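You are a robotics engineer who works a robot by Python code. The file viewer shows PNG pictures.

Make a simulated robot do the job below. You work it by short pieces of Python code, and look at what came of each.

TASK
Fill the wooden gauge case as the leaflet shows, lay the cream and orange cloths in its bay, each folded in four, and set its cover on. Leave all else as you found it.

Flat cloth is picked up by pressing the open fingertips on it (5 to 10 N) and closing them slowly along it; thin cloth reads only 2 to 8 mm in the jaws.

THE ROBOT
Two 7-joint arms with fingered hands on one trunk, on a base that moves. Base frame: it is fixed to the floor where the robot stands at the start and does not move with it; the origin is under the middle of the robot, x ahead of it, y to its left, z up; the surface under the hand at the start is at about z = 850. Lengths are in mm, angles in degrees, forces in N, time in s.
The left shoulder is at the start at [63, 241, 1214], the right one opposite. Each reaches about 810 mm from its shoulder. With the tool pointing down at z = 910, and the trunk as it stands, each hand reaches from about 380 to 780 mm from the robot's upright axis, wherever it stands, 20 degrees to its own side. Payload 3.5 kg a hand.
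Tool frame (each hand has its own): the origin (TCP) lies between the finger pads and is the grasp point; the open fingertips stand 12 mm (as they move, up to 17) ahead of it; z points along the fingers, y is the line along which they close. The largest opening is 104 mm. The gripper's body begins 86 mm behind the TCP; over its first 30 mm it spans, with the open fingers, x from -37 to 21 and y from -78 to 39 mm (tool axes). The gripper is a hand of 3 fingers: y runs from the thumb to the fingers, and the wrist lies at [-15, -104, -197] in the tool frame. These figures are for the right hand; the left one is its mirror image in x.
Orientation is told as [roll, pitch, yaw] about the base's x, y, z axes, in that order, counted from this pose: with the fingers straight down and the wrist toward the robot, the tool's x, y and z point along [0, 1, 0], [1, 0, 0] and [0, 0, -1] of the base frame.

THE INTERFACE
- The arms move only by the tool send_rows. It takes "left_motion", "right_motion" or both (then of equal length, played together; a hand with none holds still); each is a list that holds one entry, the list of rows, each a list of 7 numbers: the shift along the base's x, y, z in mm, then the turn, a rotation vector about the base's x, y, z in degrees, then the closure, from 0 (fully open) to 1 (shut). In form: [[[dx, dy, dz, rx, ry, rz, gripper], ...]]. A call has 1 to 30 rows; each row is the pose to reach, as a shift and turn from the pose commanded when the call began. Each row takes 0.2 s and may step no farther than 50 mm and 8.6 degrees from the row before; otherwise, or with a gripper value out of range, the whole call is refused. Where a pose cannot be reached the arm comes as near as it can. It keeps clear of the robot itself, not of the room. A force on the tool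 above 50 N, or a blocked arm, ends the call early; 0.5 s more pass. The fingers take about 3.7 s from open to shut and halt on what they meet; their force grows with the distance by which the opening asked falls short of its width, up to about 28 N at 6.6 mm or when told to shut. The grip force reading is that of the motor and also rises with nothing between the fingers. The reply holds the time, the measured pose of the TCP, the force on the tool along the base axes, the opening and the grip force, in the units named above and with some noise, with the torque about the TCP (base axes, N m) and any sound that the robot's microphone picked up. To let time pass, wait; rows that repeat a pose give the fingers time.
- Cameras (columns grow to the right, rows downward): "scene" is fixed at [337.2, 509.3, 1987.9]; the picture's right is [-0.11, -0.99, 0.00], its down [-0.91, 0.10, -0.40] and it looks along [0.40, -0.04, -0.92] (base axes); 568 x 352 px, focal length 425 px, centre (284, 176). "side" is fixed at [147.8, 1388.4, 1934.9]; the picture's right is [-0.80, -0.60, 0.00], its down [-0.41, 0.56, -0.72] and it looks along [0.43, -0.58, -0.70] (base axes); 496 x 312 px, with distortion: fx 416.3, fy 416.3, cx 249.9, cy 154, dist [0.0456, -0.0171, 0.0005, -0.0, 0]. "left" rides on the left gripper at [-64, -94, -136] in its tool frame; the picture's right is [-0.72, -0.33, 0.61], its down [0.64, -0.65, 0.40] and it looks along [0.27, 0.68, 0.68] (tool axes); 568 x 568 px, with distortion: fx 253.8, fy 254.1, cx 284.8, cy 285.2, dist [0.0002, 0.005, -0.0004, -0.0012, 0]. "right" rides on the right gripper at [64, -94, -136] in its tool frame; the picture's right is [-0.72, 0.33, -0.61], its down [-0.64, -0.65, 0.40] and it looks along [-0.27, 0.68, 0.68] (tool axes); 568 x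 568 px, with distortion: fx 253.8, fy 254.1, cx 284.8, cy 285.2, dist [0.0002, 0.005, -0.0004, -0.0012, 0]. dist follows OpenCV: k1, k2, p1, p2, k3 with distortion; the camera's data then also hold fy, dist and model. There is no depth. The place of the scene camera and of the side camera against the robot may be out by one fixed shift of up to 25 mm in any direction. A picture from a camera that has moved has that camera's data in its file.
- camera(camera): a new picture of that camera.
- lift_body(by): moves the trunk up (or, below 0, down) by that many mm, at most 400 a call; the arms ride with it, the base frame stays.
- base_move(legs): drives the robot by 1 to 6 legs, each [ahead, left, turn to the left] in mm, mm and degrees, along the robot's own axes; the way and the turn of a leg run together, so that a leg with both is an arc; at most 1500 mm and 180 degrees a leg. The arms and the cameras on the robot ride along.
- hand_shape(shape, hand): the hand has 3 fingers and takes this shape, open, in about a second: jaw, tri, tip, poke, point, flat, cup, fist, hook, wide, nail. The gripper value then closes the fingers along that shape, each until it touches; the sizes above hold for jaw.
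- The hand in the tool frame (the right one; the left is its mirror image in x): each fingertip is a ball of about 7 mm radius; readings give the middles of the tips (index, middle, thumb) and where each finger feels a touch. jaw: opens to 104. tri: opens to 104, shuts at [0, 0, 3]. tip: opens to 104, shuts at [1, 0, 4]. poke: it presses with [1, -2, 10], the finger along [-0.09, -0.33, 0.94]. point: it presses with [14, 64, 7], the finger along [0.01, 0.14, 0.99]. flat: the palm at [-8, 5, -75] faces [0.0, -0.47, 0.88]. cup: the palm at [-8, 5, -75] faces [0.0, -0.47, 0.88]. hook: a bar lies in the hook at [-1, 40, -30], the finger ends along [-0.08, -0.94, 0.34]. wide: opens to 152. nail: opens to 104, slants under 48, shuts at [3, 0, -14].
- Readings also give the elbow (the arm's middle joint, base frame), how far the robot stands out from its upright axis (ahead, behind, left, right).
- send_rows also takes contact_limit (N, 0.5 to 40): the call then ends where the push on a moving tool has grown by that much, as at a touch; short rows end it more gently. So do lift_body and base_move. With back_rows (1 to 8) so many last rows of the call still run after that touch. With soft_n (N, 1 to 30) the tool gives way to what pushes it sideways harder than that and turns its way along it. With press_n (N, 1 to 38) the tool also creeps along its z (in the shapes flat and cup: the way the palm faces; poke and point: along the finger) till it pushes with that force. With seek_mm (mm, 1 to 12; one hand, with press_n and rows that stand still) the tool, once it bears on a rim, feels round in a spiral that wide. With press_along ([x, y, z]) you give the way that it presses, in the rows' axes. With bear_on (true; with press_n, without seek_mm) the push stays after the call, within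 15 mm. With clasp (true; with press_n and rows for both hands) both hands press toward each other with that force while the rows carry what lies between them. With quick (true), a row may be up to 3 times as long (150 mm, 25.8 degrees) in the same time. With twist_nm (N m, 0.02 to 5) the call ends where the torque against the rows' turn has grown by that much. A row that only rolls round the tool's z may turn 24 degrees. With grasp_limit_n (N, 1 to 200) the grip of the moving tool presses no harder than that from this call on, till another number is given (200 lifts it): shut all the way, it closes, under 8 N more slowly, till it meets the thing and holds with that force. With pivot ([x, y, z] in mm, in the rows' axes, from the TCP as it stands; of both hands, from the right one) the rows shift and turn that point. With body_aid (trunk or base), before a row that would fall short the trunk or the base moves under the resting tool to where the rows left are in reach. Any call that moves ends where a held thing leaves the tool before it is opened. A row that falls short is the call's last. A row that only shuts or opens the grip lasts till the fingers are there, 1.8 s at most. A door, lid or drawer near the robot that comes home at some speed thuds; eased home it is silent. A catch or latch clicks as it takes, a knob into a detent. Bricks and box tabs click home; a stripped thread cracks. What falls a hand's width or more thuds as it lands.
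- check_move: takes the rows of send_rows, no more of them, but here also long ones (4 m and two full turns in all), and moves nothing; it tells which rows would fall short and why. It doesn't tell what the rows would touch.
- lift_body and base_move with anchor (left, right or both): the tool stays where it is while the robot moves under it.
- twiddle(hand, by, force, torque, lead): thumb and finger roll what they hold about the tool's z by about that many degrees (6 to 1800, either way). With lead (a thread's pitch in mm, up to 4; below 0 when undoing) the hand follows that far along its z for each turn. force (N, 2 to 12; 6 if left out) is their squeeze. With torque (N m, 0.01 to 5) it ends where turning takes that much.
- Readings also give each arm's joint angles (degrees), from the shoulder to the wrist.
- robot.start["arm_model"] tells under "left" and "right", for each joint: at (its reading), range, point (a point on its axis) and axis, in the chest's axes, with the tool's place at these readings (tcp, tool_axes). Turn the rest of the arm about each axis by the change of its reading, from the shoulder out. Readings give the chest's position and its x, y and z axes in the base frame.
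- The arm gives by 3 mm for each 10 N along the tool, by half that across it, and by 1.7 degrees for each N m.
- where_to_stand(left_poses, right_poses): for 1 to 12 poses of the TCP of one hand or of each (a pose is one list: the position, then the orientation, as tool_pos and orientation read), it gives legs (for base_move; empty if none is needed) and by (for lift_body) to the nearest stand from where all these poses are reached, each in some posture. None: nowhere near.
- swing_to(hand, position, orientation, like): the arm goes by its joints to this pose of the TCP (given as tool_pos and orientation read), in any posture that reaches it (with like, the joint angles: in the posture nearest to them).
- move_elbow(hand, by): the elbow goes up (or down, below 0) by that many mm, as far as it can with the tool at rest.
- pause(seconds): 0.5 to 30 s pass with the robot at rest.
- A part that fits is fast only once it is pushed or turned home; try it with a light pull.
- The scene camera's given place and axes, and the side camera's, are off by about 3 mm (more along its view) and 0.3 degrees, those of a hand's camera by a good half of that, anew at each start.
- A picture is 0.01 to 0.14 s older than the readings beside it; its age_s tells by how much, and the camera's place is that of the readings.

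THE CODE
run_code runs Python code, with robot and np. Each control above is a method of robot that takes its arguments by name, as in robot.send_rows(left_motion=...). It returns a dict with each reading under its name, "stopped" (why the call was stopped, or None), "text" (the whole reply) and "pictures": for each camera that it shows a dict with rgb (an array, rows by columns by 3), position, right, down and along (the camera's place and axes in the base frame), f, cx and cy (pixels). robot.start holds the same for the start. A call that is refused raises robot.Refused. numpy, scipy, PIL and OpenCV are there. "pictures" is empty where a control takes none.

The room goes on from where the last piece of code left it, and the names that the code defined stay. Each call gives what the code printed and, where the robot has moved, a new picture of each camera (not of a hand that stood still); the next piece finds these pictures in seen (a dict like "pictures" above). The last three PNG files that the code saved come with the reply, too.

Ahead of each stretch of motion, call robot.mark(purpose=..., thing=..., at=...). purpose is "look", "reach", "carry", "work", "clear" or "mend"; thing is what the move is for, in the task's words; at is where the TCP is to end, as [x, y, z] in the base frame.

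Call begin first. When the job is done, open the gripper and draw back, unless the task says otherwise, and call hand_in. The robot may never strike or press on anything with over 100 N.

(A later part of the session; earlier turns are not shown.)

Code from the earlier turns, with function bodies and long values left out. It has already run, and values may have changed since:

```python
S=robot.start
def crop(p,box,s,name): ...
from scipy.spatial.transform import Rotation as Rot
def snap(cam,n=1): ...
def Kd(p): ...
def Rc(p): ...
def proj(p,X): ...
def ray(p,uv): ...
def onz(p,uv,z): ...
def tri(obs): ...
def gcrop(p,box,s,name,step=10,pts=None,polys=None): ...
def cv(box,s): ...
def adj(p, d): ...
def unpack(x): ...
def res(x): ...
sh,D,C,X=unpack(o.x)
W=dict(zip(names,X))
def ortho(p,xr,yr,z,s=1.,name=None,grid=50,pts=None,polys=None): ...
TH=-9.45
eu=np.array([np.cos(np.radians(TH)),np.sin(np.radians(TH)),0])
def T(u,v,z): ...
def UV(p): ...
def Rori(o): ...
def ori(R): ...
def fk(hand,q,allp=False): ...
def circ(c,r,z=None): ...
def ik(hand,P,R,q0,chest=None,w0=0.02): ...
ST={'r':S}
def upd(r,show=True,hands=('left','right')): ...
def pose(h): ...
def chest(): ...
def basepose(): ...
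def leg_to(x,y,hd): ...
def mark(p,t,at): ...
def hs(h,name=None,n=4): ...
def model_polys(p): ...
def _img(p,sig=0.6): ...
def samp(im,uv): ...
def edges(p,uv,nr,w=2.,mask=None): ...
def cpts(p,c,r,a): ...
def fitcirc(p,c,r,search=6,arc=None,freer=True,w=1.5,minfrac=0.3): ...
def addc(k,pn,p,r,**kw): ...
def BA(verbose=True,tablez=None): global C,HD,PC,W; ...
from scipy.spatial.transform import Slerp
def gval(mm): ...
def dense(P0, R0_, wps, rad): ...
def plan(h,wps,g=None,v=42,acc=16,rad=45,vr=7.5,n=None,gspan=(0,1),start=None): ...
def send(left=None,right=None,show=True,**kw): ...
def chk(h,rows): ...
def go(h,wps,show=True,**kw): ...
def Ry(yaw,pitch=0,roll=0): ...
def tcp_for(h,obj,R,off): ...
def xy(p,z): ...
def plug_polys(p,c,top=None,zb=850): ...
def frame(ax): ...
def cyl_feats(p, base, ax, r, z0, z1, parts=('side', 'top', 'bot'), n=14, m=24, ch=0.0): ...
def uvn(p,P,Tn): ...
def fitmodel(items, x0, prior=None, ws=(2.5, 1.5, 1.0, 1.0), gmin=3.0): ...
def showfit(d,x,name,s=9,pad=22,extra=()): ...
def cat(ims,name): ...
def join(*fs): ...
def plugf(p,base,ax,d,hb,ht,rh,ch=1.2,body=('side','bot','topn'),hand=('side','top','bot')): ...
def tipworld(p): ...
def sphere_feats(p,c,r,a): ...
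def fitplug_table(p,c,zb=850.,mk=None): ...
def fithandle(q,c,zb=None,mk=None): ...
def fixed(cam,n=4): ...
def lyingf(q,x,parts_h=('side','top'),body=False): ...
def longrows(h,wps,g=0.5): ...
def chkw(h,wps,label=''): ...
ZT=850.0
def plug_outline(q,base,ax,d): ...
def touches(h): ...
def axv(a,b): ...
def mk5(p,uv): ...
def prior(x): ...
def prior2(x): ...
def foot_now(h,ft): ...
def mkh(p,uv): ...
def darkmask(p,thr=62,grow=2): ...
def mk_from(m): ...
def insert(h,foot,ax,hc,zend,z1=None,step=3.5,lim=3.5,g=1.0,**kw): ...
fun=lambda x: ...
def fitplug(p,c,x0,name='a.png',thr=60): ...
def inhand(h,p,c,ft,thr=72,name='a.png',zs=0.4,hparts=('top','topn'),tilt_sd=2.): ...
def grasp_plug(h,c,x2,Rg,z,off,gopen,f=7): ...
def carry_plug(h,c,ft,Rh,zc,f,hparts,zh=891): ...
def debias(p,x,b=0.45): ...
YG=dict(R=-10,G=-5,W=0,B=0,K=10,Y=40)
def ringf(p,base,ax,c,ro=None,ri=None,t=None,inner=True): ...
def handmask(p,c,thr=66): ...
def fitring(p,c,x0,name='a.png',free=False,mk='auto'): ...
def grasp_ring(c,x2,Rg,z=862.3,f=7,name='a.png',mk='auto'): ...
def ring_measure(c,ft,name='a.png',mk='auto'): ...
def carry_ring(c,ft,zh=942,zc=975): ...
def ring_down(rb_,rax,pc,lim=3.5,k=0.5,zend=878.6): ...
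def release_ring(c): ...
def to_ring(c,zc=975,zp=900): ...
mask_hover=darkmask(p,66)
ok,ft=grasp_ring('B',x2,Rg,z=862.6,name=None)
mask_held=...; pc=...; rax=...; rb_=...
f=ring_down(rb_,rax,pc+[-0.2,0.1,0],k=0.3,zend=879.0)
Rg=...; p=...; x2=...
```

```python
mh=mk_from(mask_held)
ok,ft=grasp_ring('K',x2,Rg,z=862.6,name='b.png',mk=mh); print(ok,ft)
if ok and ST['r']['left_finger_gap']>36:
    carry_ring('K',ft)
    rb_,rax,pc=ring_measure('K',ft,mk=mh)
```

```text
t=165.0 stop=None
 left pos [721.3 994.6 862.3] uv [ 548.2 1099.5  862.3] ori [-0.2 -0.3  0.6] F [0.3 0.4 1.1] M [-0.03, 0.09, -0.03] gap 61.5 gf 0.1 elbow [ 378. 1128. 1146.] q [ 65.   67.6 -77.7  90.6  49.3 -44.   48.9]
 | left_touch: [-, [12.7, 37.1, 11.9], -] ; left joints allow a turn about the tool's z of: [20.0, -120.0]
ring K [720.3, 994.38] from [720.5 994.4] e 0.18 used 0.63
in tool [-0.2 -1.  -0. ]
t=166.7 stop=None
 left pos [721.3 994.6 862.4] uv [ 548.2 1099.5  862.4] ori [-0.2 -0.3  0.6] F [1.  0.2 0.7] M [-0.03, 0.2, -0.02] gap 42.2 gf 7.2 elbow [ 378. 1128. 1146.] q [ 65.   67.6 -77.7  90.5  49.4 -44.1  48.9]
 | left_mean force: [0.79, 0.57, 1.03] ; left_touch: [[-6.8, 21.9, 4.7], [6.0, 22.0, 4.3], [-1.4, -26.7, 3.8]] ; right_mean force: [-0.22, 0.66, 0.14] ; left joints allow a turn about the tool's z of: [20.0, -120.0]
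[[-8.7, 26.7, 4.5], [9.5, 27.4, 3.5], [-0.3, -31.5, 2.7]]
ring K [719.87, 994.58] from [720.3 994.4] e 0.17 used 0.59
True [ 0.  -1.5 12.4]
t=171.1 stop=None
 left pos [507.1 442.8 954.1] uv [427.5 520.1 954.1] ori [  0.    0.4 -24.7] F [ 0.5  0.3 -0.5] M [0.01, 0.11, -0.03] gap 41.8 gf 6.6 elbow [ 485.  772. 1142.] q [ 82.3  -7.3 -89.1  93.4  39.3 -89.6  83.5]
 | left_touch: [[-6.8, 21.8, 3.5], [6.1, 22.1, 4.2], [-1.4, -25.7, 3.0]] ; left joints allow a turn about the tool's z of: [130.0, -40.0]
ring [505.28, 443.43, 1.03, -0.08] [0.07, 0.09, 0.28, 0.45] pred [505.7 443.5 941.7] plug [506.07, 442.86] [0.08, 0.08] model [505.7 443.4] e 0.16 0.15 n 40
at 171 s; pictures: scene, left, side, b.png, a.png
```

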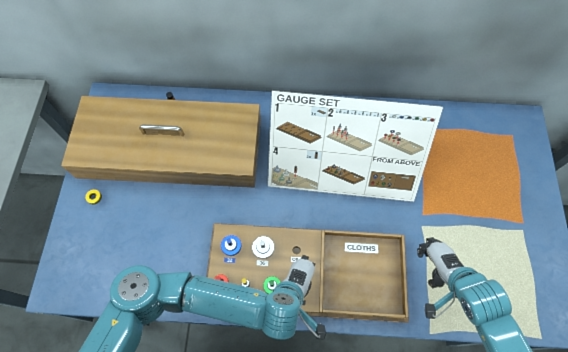

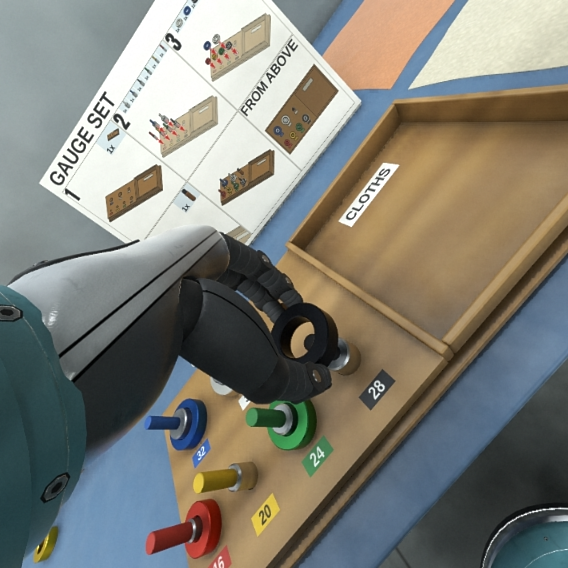

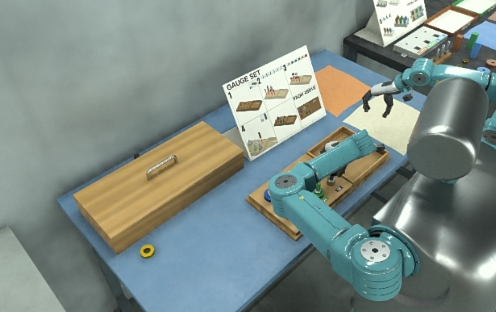

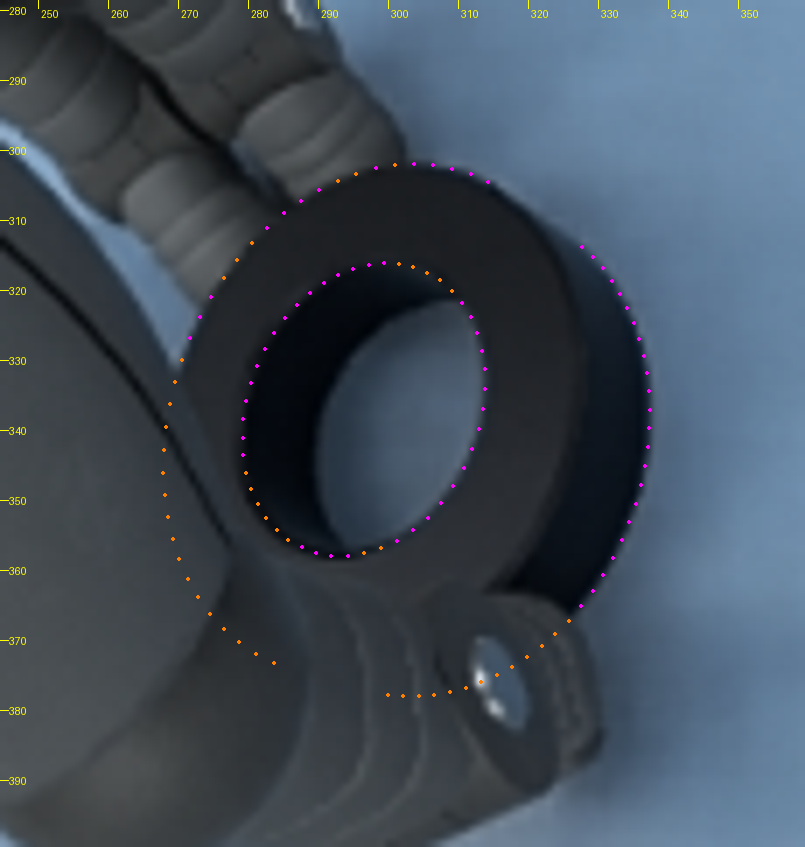

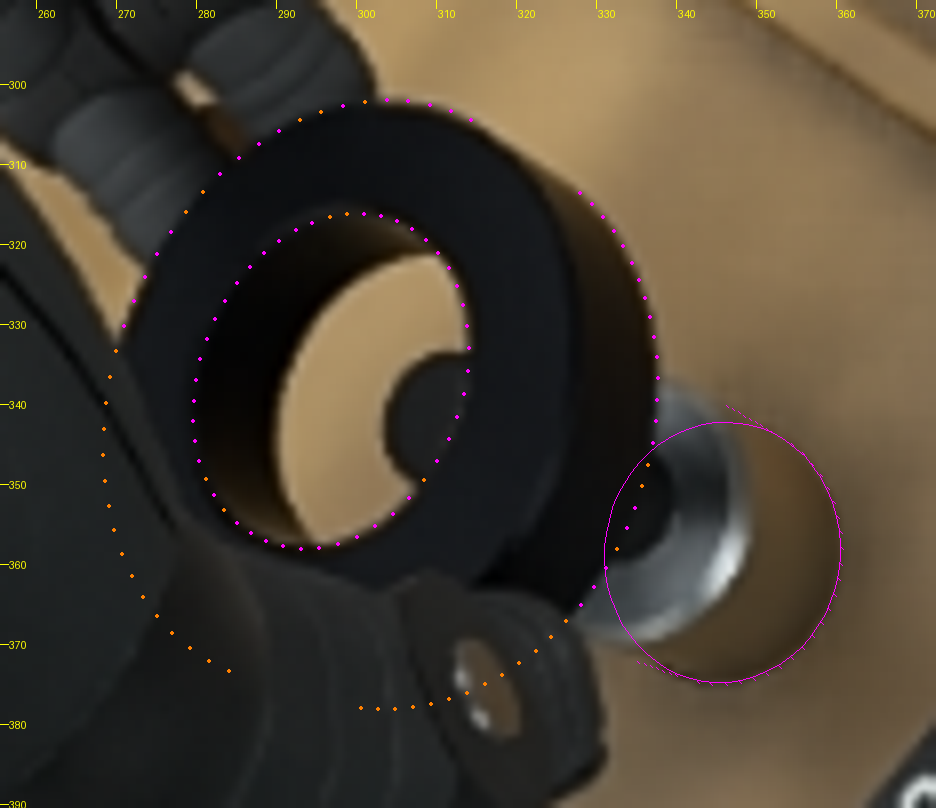

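```python
f=ring_down(rb_,rax,pc+[-0.4,0.2,0],k=0.3,zend=879.0)
p=hs('left'); gcrop(p,(250,290,370,400),6,'b.png',10)
if f[2]<881:
    release_ring('K')
    YG['Y']=50
    P,R=pose('left')
    chkw('left',[(xy(P,975),R),(xy(W['rY'],965),Ry(50)),(xy(W['rY'],861),Ry(50))])
    Rg,p=to_ring('Y',zp=920); x2,fr=fitring(p,'Y',W['rY'])
    gcrop(p,(100,100,460,460),3,'c.png',20,polys=[proj(p,np.linspace(xy(W['cvNL'],z),xy(W['cvNR'],z),30)[:12]) for z in (850,937.5)])
```

```text
t=174.8 stop=None
 left pos [507.7 442.4 892.2] uv [428.2 519.8 892.2] ori [  0.1  -0.1 -24.7] F [0.5 0.4 1.9] M [0.05, 0.15, -0.03] gap 41.8 gf 6.5 elbow [ 471.   773.9 1099. ] q [ 73.8  -7.2 -92.5  89.4  30.4 -85.2  83. ]
 | left_touch: [[-7.2, 21.8, 4.6], [6.2, 21.3, 3.0], [-0.8, -26.5, 3.8]] ; left joints allow a turn about the tool's z of: [120.0, -40.0]
foot now [506.  443.  879.8]
 -> every row is in reach | left fingertips at the last pose, as now bent (base frame): [[857.0, 1018.0, 857.0], [848.0, 1033.0, 857.0], [796.0, 977.0, 858.0]]
t=177.0 stop=stopped in row 2 (left hand): the held thing left the tool; the commanded pose is now the measured one
 left pos [506.9 442.9 905.1] uv [427.3 520.1 905.1] ori [  0.1  -0.1 -24.7] F [0.2 0.3 0.3] M [0.0, 0.05, -0.02] gap 56.1 gf 0.1 elbow [ 473.  774. 1104.] q [ 74.7  -7.1 -91.2  90.6  31.4 -86.8  82.6]
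 | left joints allow a turn about the tool's z of: [130.0, -40.0] ; stopped in row 2 (left hand): the held thing left the tool; the commanded pose is now the measured one
numpy/_core/fromnumeric.py:3860: RuntimeWarning: Mean of empty slice.
  return _methods._mean(a, axis=axis, dtype=dtype,
numpy/_core/_methods.py:144: RuntimeWarning: invalid value encountered in scalar divide
  ret = ret.dtype.type(ret / rcount)
ring Y [824.53, 1001.39] from [ 824.5 1001.4] e nan used 0.00
at 177 s; pictures: scene, left, side, b.png, a.png, c.png
```

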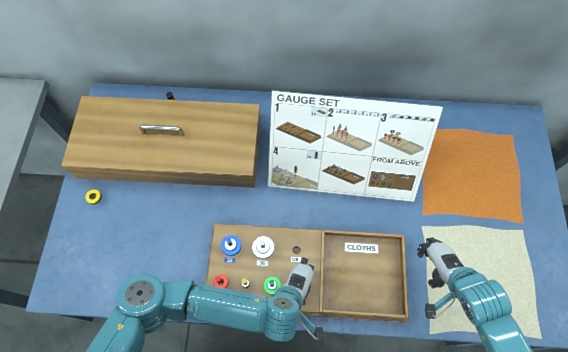

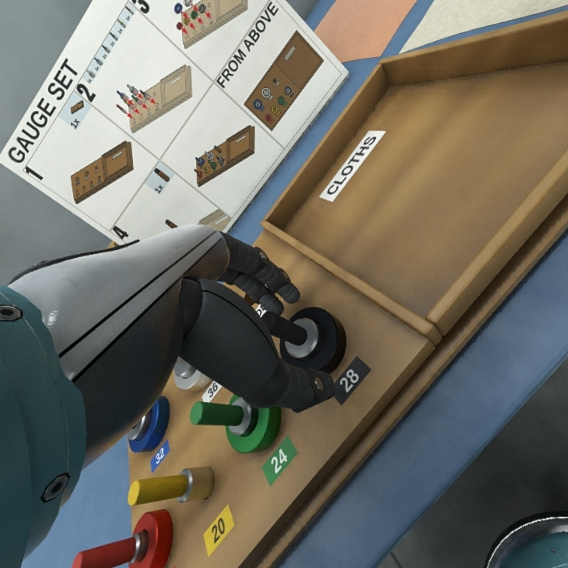

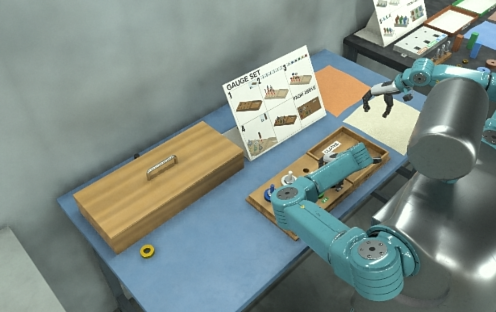

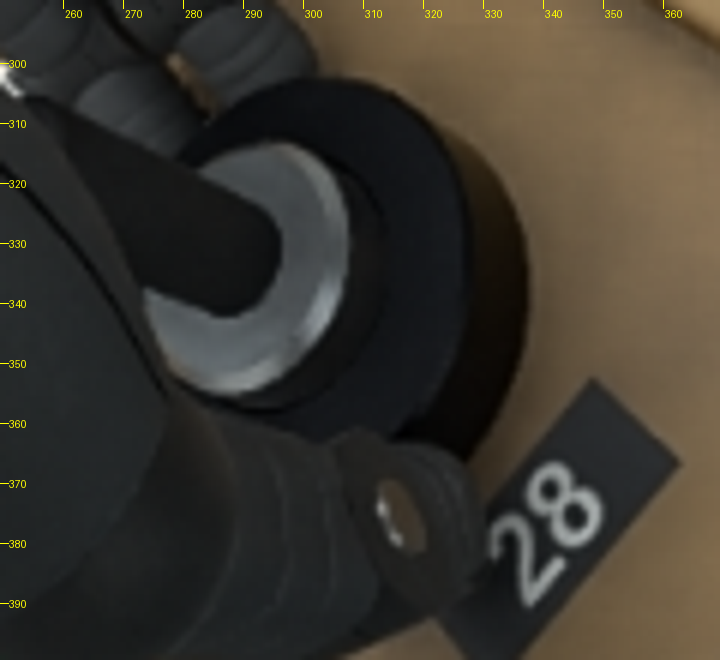

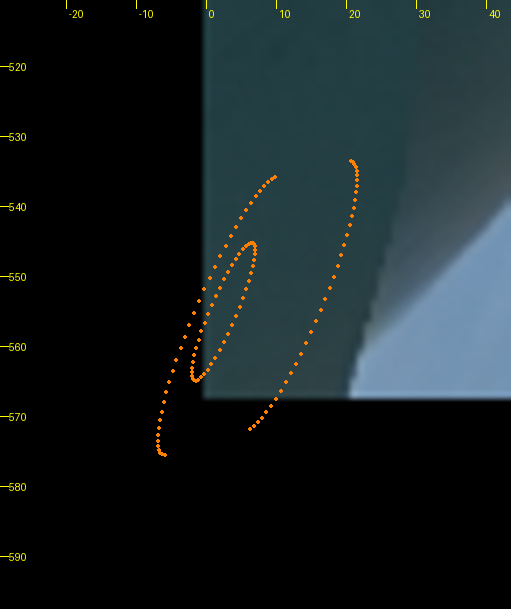

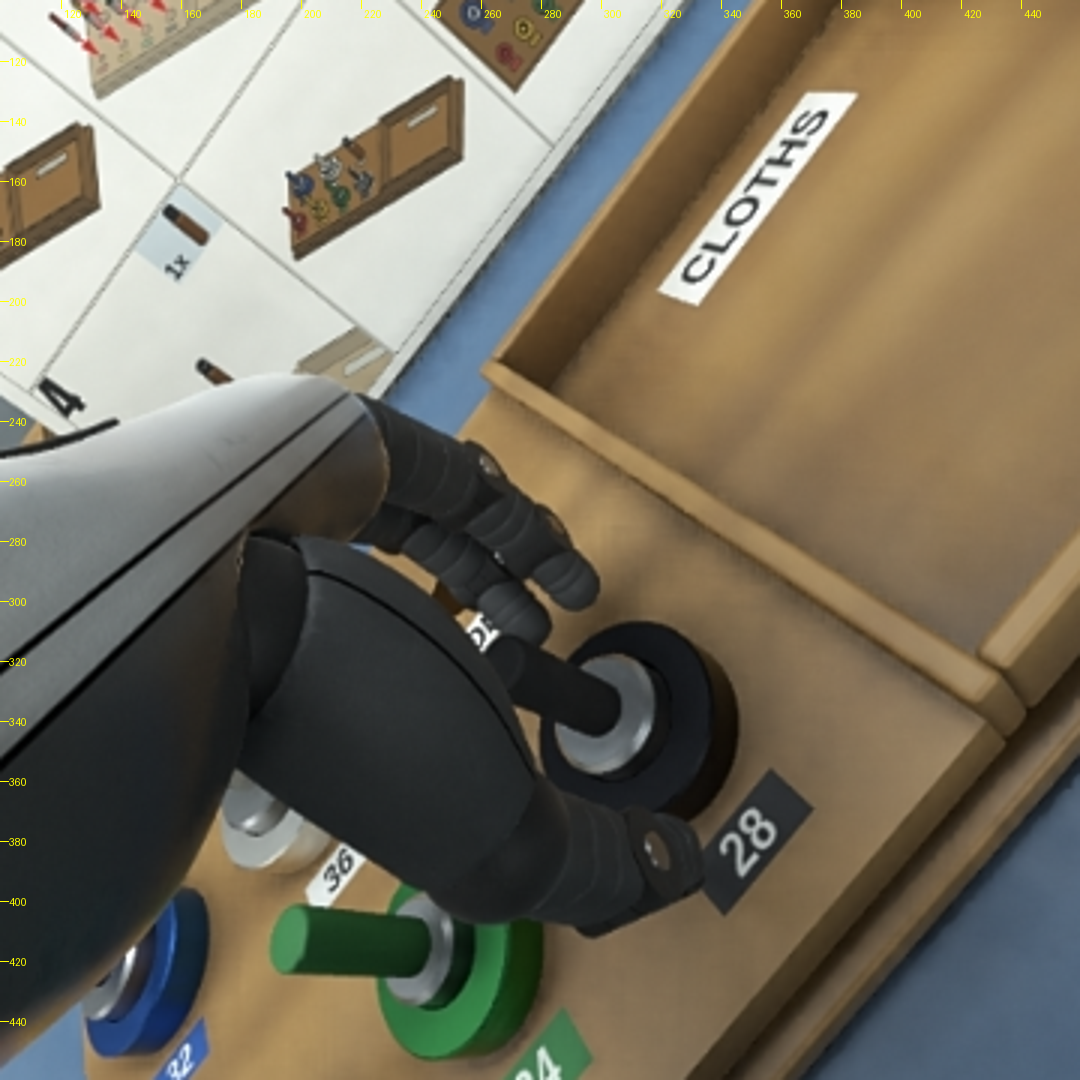

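```python
Rg,p=to_ring('Y',zp=920); x2,fr=fitring(p,'Y',W['rY'])
gcrop(p,(100,100,460,460),3,'c.png',20,polys=[proj(p,np.linspace(xy(W['cvNL'],z),xy(W['cvNR'],z),30)[:12]) for z in (850,937.5)])
```

```text
t=181.5 stop=None
 left pos [ 824.7 1001.5  920.5] uv [ 649.1 1123.3  920.5] ori [ 0.2  0.1 40.5] F [0.2 0.4 0.6] M [-0.05, 0.07, 0.0] gap 56.1 gf 0.1 elbow [ 470. 1028. 1147.] q [ 78.1  42.7 -74.1  58.   42.1 -70.9  71.1]
 | left joints allow a turn about the tool's z of: [70.0, -30.0]
ring Y [825.18, 1002.42] from [ 824.5 1001.4] e 0.21 used 0.93
at 182 s; pictures: scene, left, side, a.png, c.png
```

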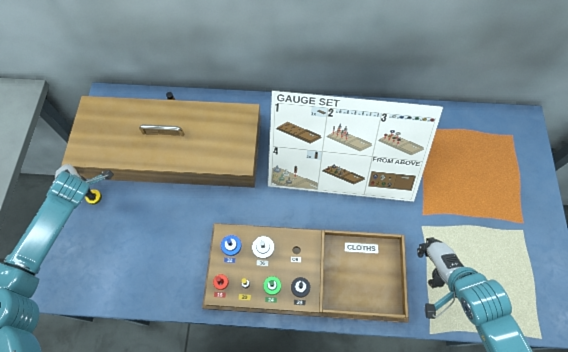

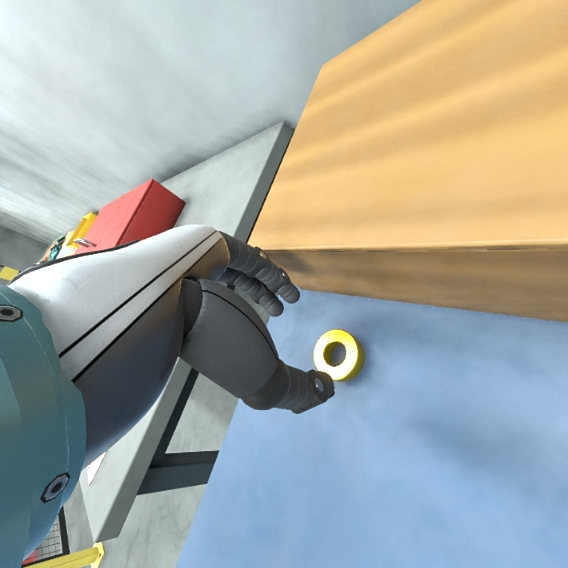

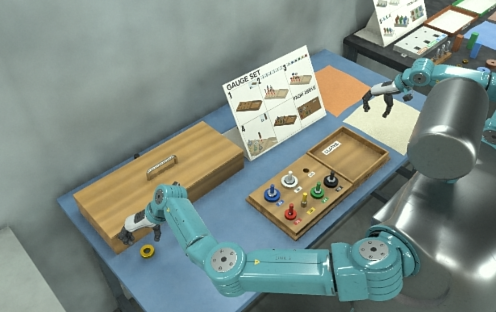

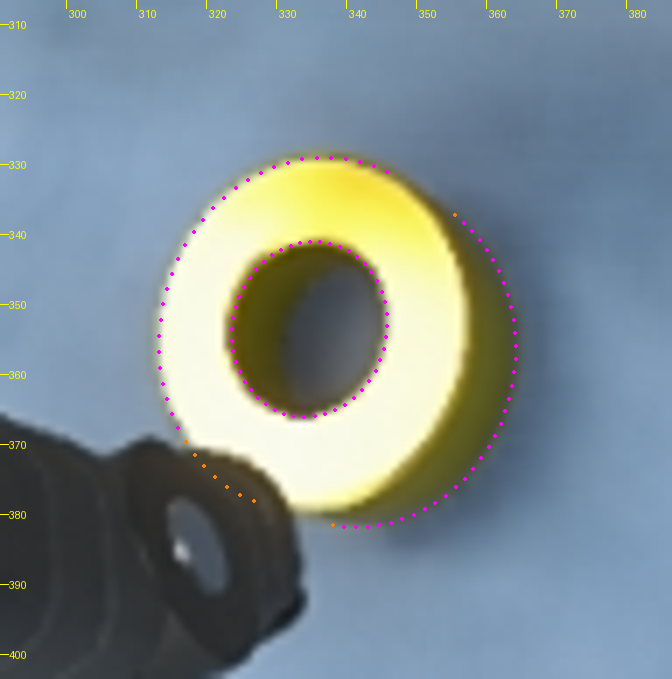

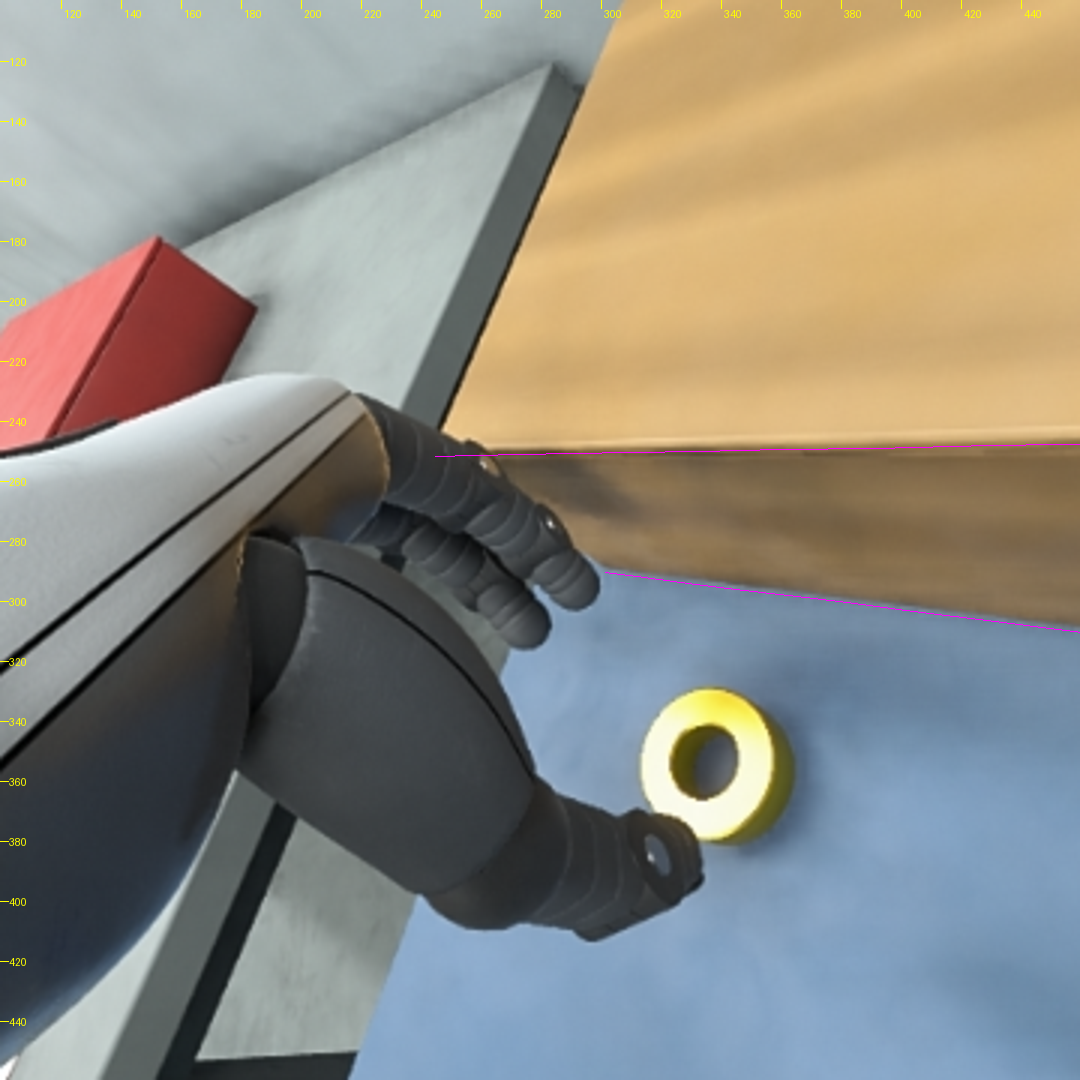

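```python
gp=tcp_for('left',xy(x2,863.0),Rg,[0,-0.8,0])
go('left',[(gp,Rg)],g=gval(52),acc=7,contact_limit=5)
p=hs('left'); x3,fr=fitring(p,'Y',x2,None); P,R=pose('left'); o=R.T@(xy(x3,P[2])-P); print('in tool',o)
if P[2]<864.5 and np.abs(o[:2]-[0,-0.8]).max()<2.2:
    send(left=[[0,0,0,0,0,0,1.0]]*2,grasp_limit_n=7)
    p=hs('left'); x3,fr=fitring(p,'Y',x3,None); P,R=pose('left'); ft=R.T@(xy(x3,ZT)-P); print(ft)
    if ST['r']['left_finger_gap']>30:
        carry_ring('Y',ft)
        rb_,rax,pc=ring_measure('Y',ft)
```

```text
t=184.4 stop=None
 left pos [ 825.5 1002.9  862.6] uv [ 649.6 1124.8  862.6] ori [-0.2 -0.3 40.6] F [0.8 0.2 0.5] M [-0.05, 0.13, 0.02] gap 52.4 gf 0.0 elbow [ 471. 1014. 1124.] q [ 73.9  39.5 -76.7  51.2  40.8 -62.7  73.6]
 | left joints allow a turn about the tool's z of: [50.0, -20.0]
ring Y [825.03, 1001.88] from [ 825.2 1002.4] e 0.26 used 0.74
in tool [-0.5 -1.  -0. ]
t=185.9 stop=None
 left pos [ 825.5 1002.9  862.5] uv [ 649.6 1124.8  862.5] ori [-0.2 -0.3 40.5] F [0.7 0.7 0.7] M [-0.11, 0.12, -0.02] gap 35.7 gf 7.1 elbow [ 471. 1014. 1124.] q [ 73.9  39.5 -76.7  51.2  40.8 -62.7  73.6]
 | left_mean force: [0.71, 0.27, 0.72] ; left_touch: [[-5.8, 18.0, 3.5], [7.5, 18.2, 4.3], [-0.1, -21.2, 2.9]] ; right_mean force: [-0.33, 0.34, 0.24] ; left joints allow a turn about the tool's z of: [50.0, -20.0]
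ring Y [824.83, 1002.35] from [ 825.  1001.9] e 0.27 used 0.73
[ 0.1 -0.9 12.5]
t=190.0 stop=None
 left pos [529.8 581.5 954.8] uv [427.1 660.6 954.8] ori [  0.1   0.3 -19.5] F [ 0.1  0.1 -0.4] M [0.05, 0.06, -0.01] gap 33.0 gf 6.9 elbow [ 503.  901. 1127.] q [ 78.9  17.5 -85.9 119.1  37.4 -95.5  85.6]
 | left_touch: [[-7.3, 17.9, 4.0], [7.7, 18.8, 3.6], [0.6, -22.5, 3.1]] ; left joints allow a turn about the tool's z of: [230.0, -90.0]
ring [528.51, 582.64, -0.2, 0.48] [0.07, 0.09, 0.35, 0.51] pred [528.9 581.9 942.3] plug [529.24, 581.55] [0.08, 0.06] model [529.2 582.3] e 0.14 0.14 n 56
at 190 s; pictures: scene, left, side, a.png
```

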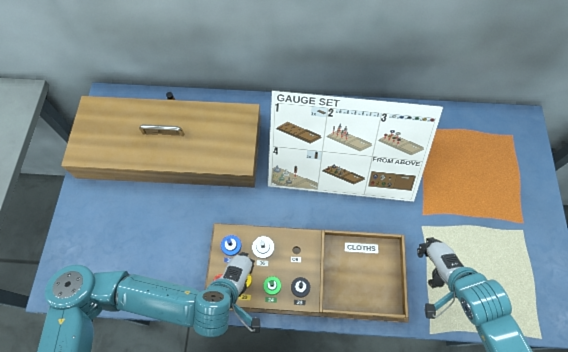

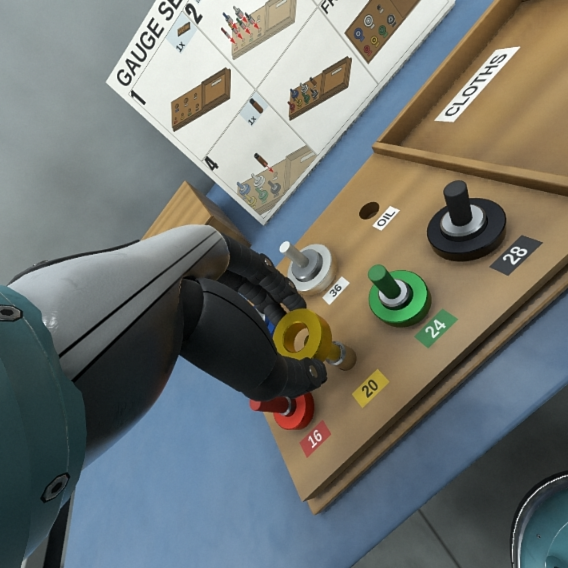

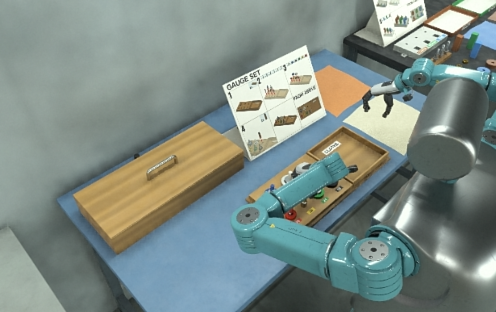

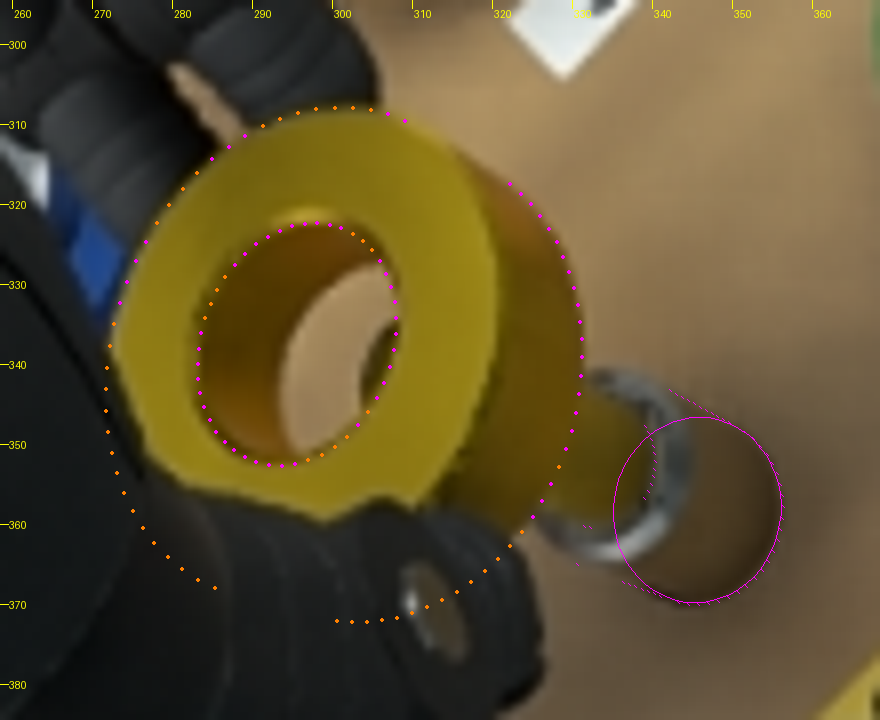

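```python
f=ring_down(rb_,rax,pc+[-0.3,0.2,0],k=0.3,zend=879.3)
if f[2]<881.5: release_ring('Y')
p=hs('left'); gcrop(p,(250,290,370,400),6,'b.png',10)
V=W['vial']; print(V,UV(V))
def wts(left=None,right=None,label=''):
    a={}
    if left: a['left_poses']=[[float(v) for v in np.r_[P,ori(R)]] for P,R in left]
    if right: a['right_poses']=[[float(v) for v in np.r_[P,ori(R)]] for P,R in right]
    r=robot.where_to_stand(**a); b=basepose(); x,y,hd=b
    legs=r.get('legs')
    for l in legs or []:
        dth=np.radians(l[2]); a_=np.radians(hd)+dth/2; k=1 if abs(dth)<1e-6 else 2*np.sin(dth/2)/dth
        x+=k*(np.cos(a_)*l[0]-np.sin(a_)*l[1]); y+=k*(np.sin(a_)*l[0]+np.cos(a_)*l[1]); hd+=l[2]
    print(label,r['text'].replace('\n',' '),'-> uv',UV([x,y,0])[:2],'heading rel',round(hd-TH,1))
for yw,ro in [(-70,0),(-70,-18),(-90,-18),(-90,0)]:
    print(Ry(yw,0,ro)[:,2]@eu)
    wts(left=[(xy(V,912),Ry(yw,0,-ro)),(xy(V,1020),Ry(yw,0,-ro))],label='L %d %d'%(yw,ro))
fd=fixed('side'); gcrop(fd,(330,60,496,312),4,'a.png',20)
```

```text
t=193.6 stop=None
 left pos [531.  580.9 892.7] uv [428.4 660.2 892.7] ori [  0.    0.2 -19.5] F [-0.2  0.8  2.2] M [-0.03, 0.07, -0.03] gap 33.3 gf 6.6 elbow [ 492.  904. 1097.] q [ 73.5  17.9 -92.1 114.9  29.2 -89.   87. ]
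 | left_touch: [[-7.3, 17.6, 4.2], [7.6, 19.6, 3.8], [1.8, -22.2, 2.6]] ; left joints allow a turn about the tool's z of: [230.0, -100.0]
foot now [529.7 582.  880.2]
[1109.   771.5  919.3] [967.3 943.1 919.3]
0.0
L -70 0 legs: [[225.0, 225.0, 0.0], [0.0, 0.0, -90.0]] by: 0.0 -> uv [231.  889.2] heading rel -89.8
-0.2903809893115787
L -70 -18 legs: [[225.0, 150.0, 0.0], [0.0, 0.0, -30.0]] by: 0.0 -> uv [231.2 814.2] heading rel -29.8
-0.30901699437494745
L -90 -18 legs: [[225.0, 150.0, 0.0], [0.0, 0.0, -30.0]] by: 0.0 -> uv [231.2 814.2] heading rel -29.8
0.0
L -90 0 legs: None by: None -> uv [  6.8 663.4] heading rel 0.2
at 195 s; pictures: scene, left, side, b.png, a.png
```

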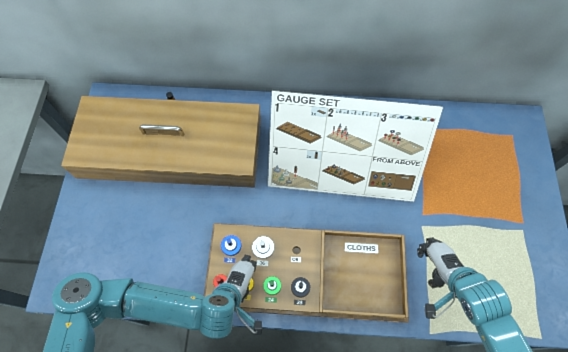

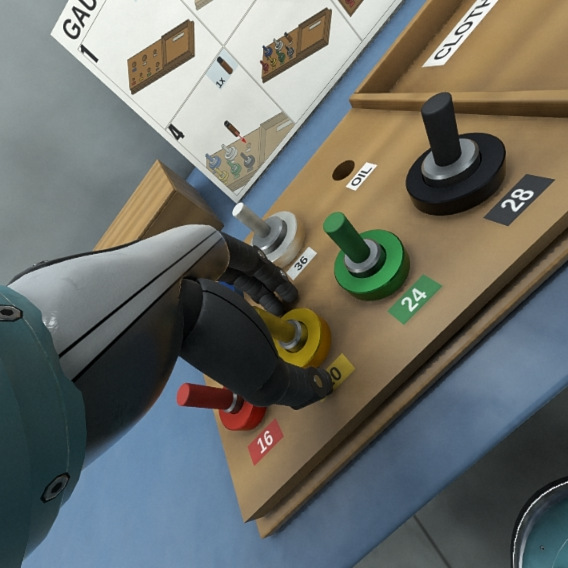

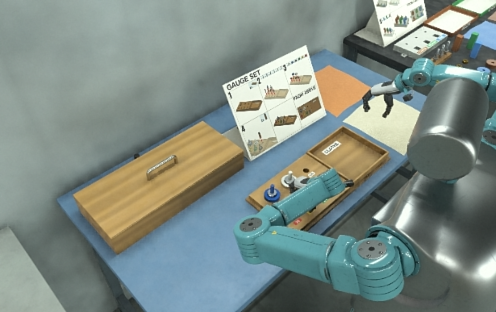

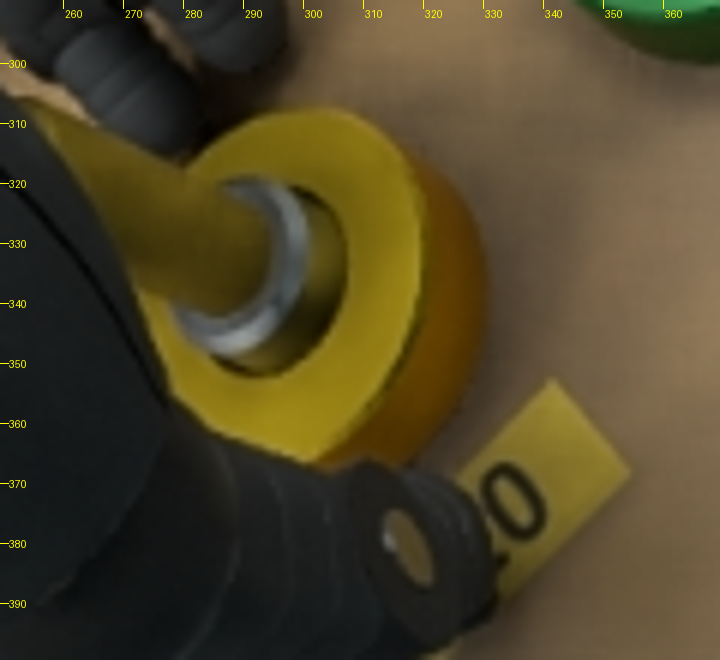

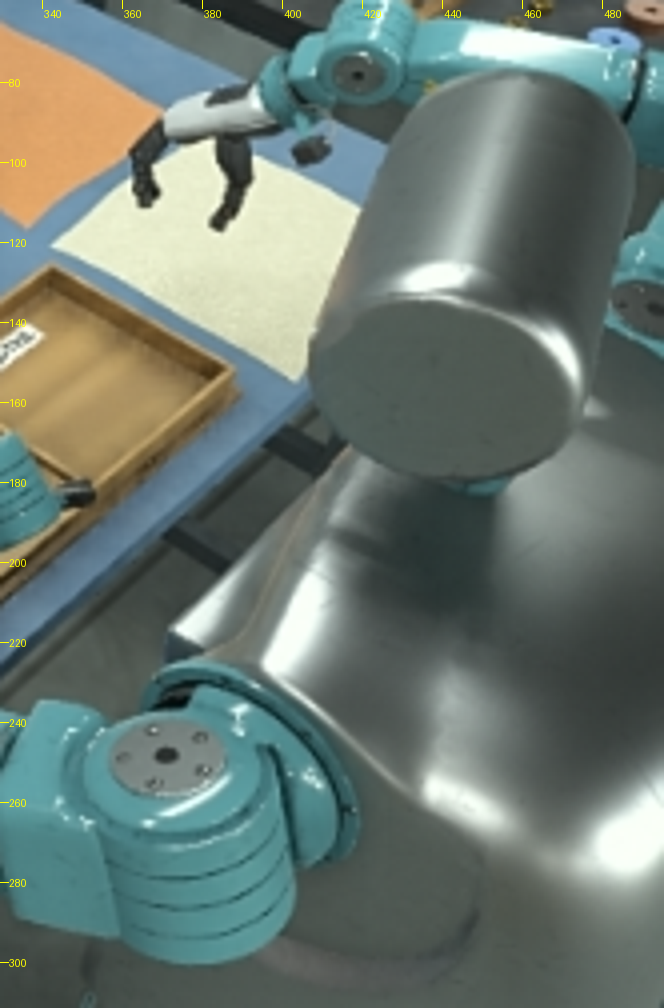

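```python
q=C['side']
polys=[proj(q,circ([4.8,2.7,0],r_,z)) for r_,z in [(100,850),(240,250),(80,500),(150,1000)]]+[proj(q,[[4.8,2.7,z] for z in range(0,1400,100)])]
gcrop(q,(390,80,496,312),5.5,'a.png',10,polys=polys)
for uv in [(418.5,257),(467.5,302.5),(454.5,231.5)]:
    print([np.round(onz(q,uv,z)[:2]-[4.8,2.7]).tolist() for z in (200,250,300)])
# front strut: intersect with the robot's middle plane
for uv in [(418.5,257),(450,201),(456,207),(470,192),(470,180),(477,155),(484,120)]:
    v=ray(q,uv)[0]; t=(2.7-q['position'][1])/v[1]; print(uv,q['position']+t*v)
```

```text
[[160.0, 14.0], [159.0, 53.0], [159.0, 92.0]]
[[-91.0, 108.0], [-84.0, 145.0], [-78.0, 181.0]]
[[70.0, -237.0], [72.0, -191.0], [74.0, -145.0]]
(418.5, 257) [164.6   2.7 181.9]
(450, 201) [154.2   2.7 610.6]
(456, 207) [124.7   2.7 593.7]
(470, 192) [106.9   2.7 699.8]
(470, 180) [126.6   2.7 756.2]
(477, 155) [145.3   2.7 878.9]
(484, 120) [ 176.5    2.7 1028.2]
at 195 s; pictures: a.png
```

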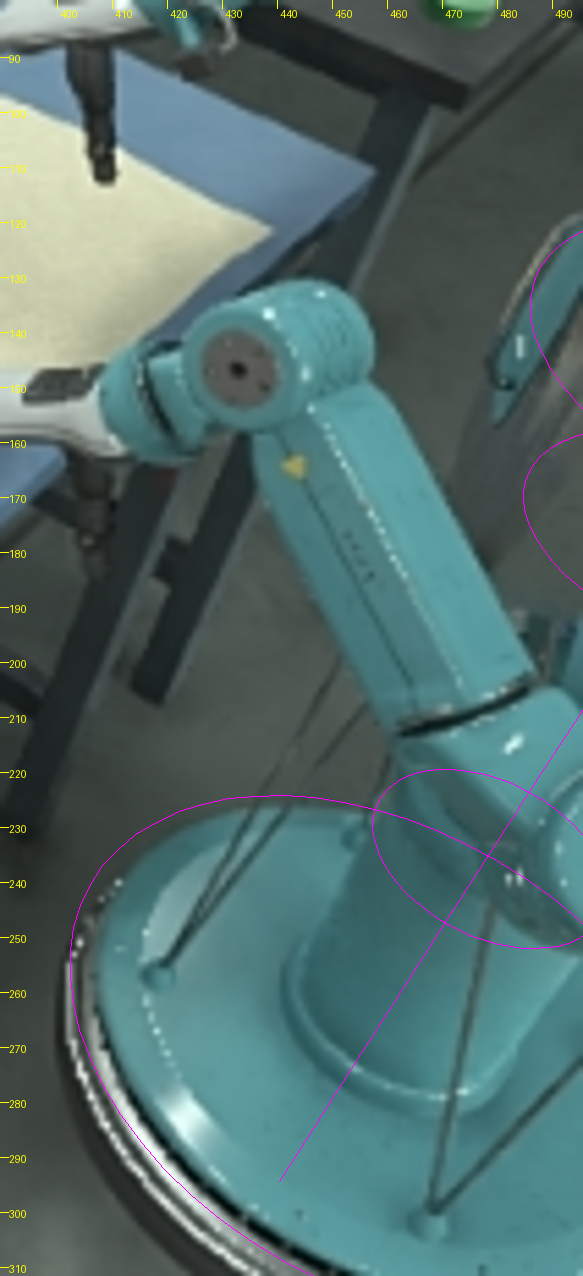

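```python
P,R=pose('left')
for z in (912,700,1100):
  for u in (720,760,800,850,900,950):
    r=robot.check_move(left_motion=[longrows('left',[(xy(P,980),R),(T(u,900,z),Ry(0))])]); print(z,u,r['text'].split('\n')[0][25:260])
```

```text
912 720 
912 760 t: row 2 (row 2: the arm is stretched; short by 21.0 mm and 0.0 degrees; the last pose is in reach with the trunk moved by -150.0 mm; with body_aid the robot looks for a place from which the rows are in reach)
912 800 t: row 2 (row 2: the arm is stretched; short by 69.0 mm and 1.0 degrees; the last pose is in reach with the trunk moved by -150.0 mm; with body_aid the robot looks for a place from which the rows are in reach)
912 850 t: row 2 (row 2: the arm is stretched; short by 124.0 mm and 3.0 degrees; no clear posture reaches the last pose from here; it does with the base 100.0 mm ahead and 0.0 to the left and the trunk moved by -150.0; with body_aid the robot
912 900 t: row 2 (row 2: the arm is stretched; short by 179.0 mm and 4.0 degrees; no clear posture reaches the last pose from here; it does with the base 200.0 mm ahead and 0.0 to the left; with body_aid the robot looks for a place from which 
912 950 t: row 2 (row 2: the arm is stretched; short by 233.0 mm and 4.0 degrees; no clear posture reaches the last pose from here; it does with the base 200.0 mm ahead and 0.0 to the left and the trunk moved by -150.0; with body_aid the robot
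700 720 t: row 2 (row 2: the arm is stretched; short by 65.0 mm and 1.0 degrees; the last pose is in reach with the trunk moved by -150.0 mm; with body_aid the robot looks for a place from which the rows are in reach)
700 760 t: row 2 (row 2: the arm is stretched; short by 105.0 mm and 2.0 degrees; the last pose is in reach with the trunk moved by -200.0 mm; with body_aid the robot looks for a place from which the rows are in reach)
700 800 t: row 2 (row 2: the arm is stretched; short by 146.0 mm and 3.0 degrees; the last pose is in reach with the trunk moved by -250.0 mm; with body_aid the robot looks for a place from which the rows are in reach)
700 850 t: row 2 (row 2: the arm is stretched; short by 195.0 mm and 3.0 degrees; the last pose is in reach with the trunk moved by -300.0 mm; with body_aid the robot looks for a place from which the rows are in reach)
700 900 t: row 2 (row 2: the arm is stretched; short by 244.0 mm and 4.0 degrees; no clear posture reaches the last pose from here; it does with the base 100.0 mm ahead and 0.0 to the left and the trunk moved by -300.0; with body_aid the robot
700 950 t: row 2 (row 2: the arm is stretched; short by 293.0 mm and 5.0 degrees; no clear posture reaches the last pose from here; it does with the base 200.0 mm ahead and 0.0 to the left and the trunk moved by -300.0; with body_aid the robot
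1100 720 
1100 760 t: row 2 (row 2: the arm is stretched; short by 16.0 mm and 0.0 degrees; no clear posture reaches the last pose from here; it does with the base 100.0 mm ahead and 0.0 to the left; it does with the tool turned by [17.0, -24.0, 0.0] deg
1100 800 t: row 2 (row 2: the arm is stretched; short by 64.0 mm and 1.0 degrees; no clear posture reaches the last pose from here; it does with the base 100.0 mm ahead and 0.0 to the left; with body_aid the robot looks for a place from which t
1100 850 t: row 2 (row 2: the arm is stretched; short by 121.0 mm and 2.0 degrees; no clear posture reaches the last pose from here; it does with the base 200.0 mm ahead and 0.0 to the left; with body_aid the robot looks for a place from which 
1100 900 t: row 2 (row 2: the arm is stretched; short by 177.0 mm and 4.0 degrees; no clear posture reaches the last pose from here; it does with the base 200.0 mm ahead and 0.0 to the left; with body_aid the robot looks for a place from which 
1100 950 t: row 2 (row 2: the arm is stretched; short by 231.0 mm and 4.0 degrees; no clear posture reaches the last pose from here; it does with the base 300.0 mm ahead and 0.0 to the left; with body_aid the robot looks for a place from which
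at 195 s; pictures: scene, side
```

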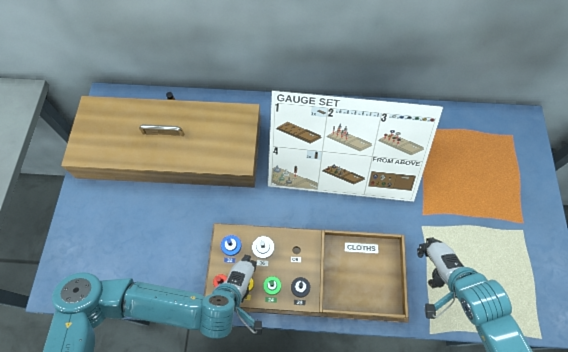

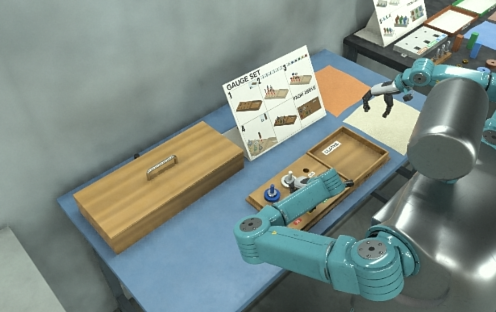

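```python
b=basepose(); print(b)
for uv in [(371.5,217.5),(417,172),(395,195)]:
    print(uv,[(z,np.round(UV(onz(fd,uv,z))[:2]-UV([b[0],b[1],0])[:2]).tolist()) for z in (750,800,850,900,950,1000,1100)])
def chest_at(u,v,hd,dz=0):
    Rz=Rot.from_euler('z',TH+hd,degrees=True).as_matrix(); cR=Rz@np.array(S['chest axes']).T
    return T(u,v,0)+Rz@np.array([38.5,0,1216.6+dz]),cR
def sim(h,ch,wps,q0,n=6):
    q=np.array(q0,float); out=[]; Pp,Rp=ch[0]+ch[1]@fk(h,q)[0],ch[1]@fk(h,q)[1]
    for P,R in wps:
        sl=Slerp([0,1],Rot.from_matrix([Rp,R]))
        for t in np.linspace(0,1,n+1)[1:]: q,e=ik(h,Pp+(P-Pp)*t,sl(t).as_matrix(),q,ch,0.05)
        Pp,Rp=P,R; pts=fk(h,q,True)[2]; el=ch[0]+ch[1]@pts[3]
        out.append((np.round(q).astype(int).tolist(),round(e,1),np.round(UV(el)).astype(int).tolist()))
    return out
qL=ST['r']['left_joint angles']
for u,v,hd in [(110,900,-60),(110,950,-60),(110,980,-70),(80,960,-70)]:
    print(u,v,hd)
    for o in sim('left',chest_at(u,v,hd),[(xy(V,1020),Ry(-70,0,18)),(xy(V,912),Ry(-70,0,18)),(xy(V,1040),Ry(-70,0,18)),(xy(W['hO'],1000),Ry(-50,0,18)),(xy(W['hO'],924),Ry(-50,0,18))],qL): print('   ',o)
```

```text
[115.6 653.3  -9.2]
(371.5, 217.5) [(750, [275.0, -222.0]), (800, [260.0, -182.0]), (850, [245.0, -143.0]), (900, [230.0, -103.0]), (950, [215.0, -64.0]), (1000, [200.0, -24.0]), (1100, [169.0, 55.0])]
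(417, 172) [(750, [280.0, -540.0]), (800, [265.0, -487.0]), (850, [250.0, -434.0]), (900, [234.0, -381.0]), (950, [219.0, -329.0]), (1000, [204.0, -276.0]), (1100, [173.0, -170.0])]
(395, 195) [(750, [275.0, -374.0]), (800, [260.0, -328.0]), (850, [245.0, -282.0]), (900, [230.0, -236.0]), (950, [214.0, -190.0]), (1000, [199.0, -145.0]), (1100, [169.0, -53.0])]
110 900 -60
    ([91, 92, -85, 54, 111, -53, -61], np.float64(0.2), [619, 1104, 1215])
    ([77, 86, -97, 48, 140, -37, -78], np.float64(0.0), [629, 1081, 1194])
    ([92, 92, -81, 54, 107, -57, -59], np.float64(0.0), [619, 1103, 1217])
    ([90, 31, -85, 107, 45, -103, 73], np.float64(0.0), [598, 802, 1183])
    ([83, 31, -91, 104, 37, -97, 77], np.float64(0.0), [592, 805, 1146])
110 950 -60
    ([89, 87, -82, 56, 105, -52, -53], np.float64(0.2), [629, 1132, 1212])
    ([73, 82, -88, 49, 128, -36, -67], np.float64(0.0), [635, 1112, 1187])
    ([91, 87, -79, 55, 102, -56, -52], np.float64(0.0), [629, 1131, 1215])
    ([90, 24, -85, 93, 43, -99, 68], np.float64(0.0), [573, 820, 1182])
    ([83, 23, -89, 90, 37, -93, 72], np.float64(0.0), [567, 823, 1145])
110 980 -70
    ([93, 101, -88, 60, 107, -51, -53], np.float64(0.2), [630, 1136, 1217])
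    ([91, 95, -113, 54, 136, -32, -70], np.float64(0.0), [640, 1111, 1203])
    ([93, 100, -83, 59, 104, -55, -51], np.float64(0.0), [631, 1135, 1220])
    ([91, 35, -86, 97, 45, -100, 72], np.float64(0.0), [586, 812, 1189])
    ([84, 34, -90, 94, 39, -93, 76], np.float64(0.0), [580, 813, 1154])
80 960 -70
    ([93, 94, -88, 42, 114, -55, -66], np.float64(0.3), [613, 1083, 1215])
    ([74, 86, -106, 32, 160, -41, -88], np.float64(0.1), [622, 1049, 1188])
    ([91, 94, -80, 41, 109, -59, -64], np.float64(0.0), [614, 1082, 1218])
    ([89, 41, -84, 101, 44, -99, 69], np.float64(0.0), [576, 819, 1185])
    ([82, 40, -88, 98, 38, -92, 74], np.float64(0.0), [570, 820, 1151])
at 195 s; pictures: none, as the robot has not moved
```

```python
P,R=pose('left')
for o in sim('left',chest_at(115,925,-70),[(T(641,800,1035),Ry(-80,0,0)),(xy(V,1000),Ry(-80,0,15)),(xy(V,915),Ry(-80,0,15)),(xy(V,1050),Ry(-80,0,15)),(xy(W['hO'],1010),Ry(-70,0,15)),(xy(W['hO'],926),Ry(-70,0,15))],qL): print('   ',o)
mark('reach','oil vial',xy(V,915))
rows=plan('left',[(xy(P,985),None),(T(400,950,1035),Ry(-10)),(T(330,1130,1035),Ry(-10))],g=gval(36),rad=60); chk('left',rows)
```

```text
([91, 123, -82, 134, 93, -52, 1], np.float64(0.1), [565, 1176, 1233])
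    ([106, 100, -100, 44, 122, -62, -80], np.float64(0.1), [636, 1079, 1205])
    ([107, 94, -135, 37, 160, -51, -98], np.float64(0.1), [647, 1052, 1194])
    ([104, 100, -85, 44, 110, -71, -75], np.float64(0.0), [637, 1077, 1214])
    ([96, 52, -91, 119, 49, -87, 64], np.float64(0.0), [639, 831, 1211])
    ([87, 50, -97, 116, 38, -80, 69], np.float64(0.0), [634, 828, 1174])
check left 16 every row is in reach
left fingertips at the last pose, as now bent (base frame): [[542.0, 1041.0, 1030.0], [547.0, 1057.0, 1030.0], [478.0, 1072.0, 1032.0]]
at 195 s; pictures: scene, side
```

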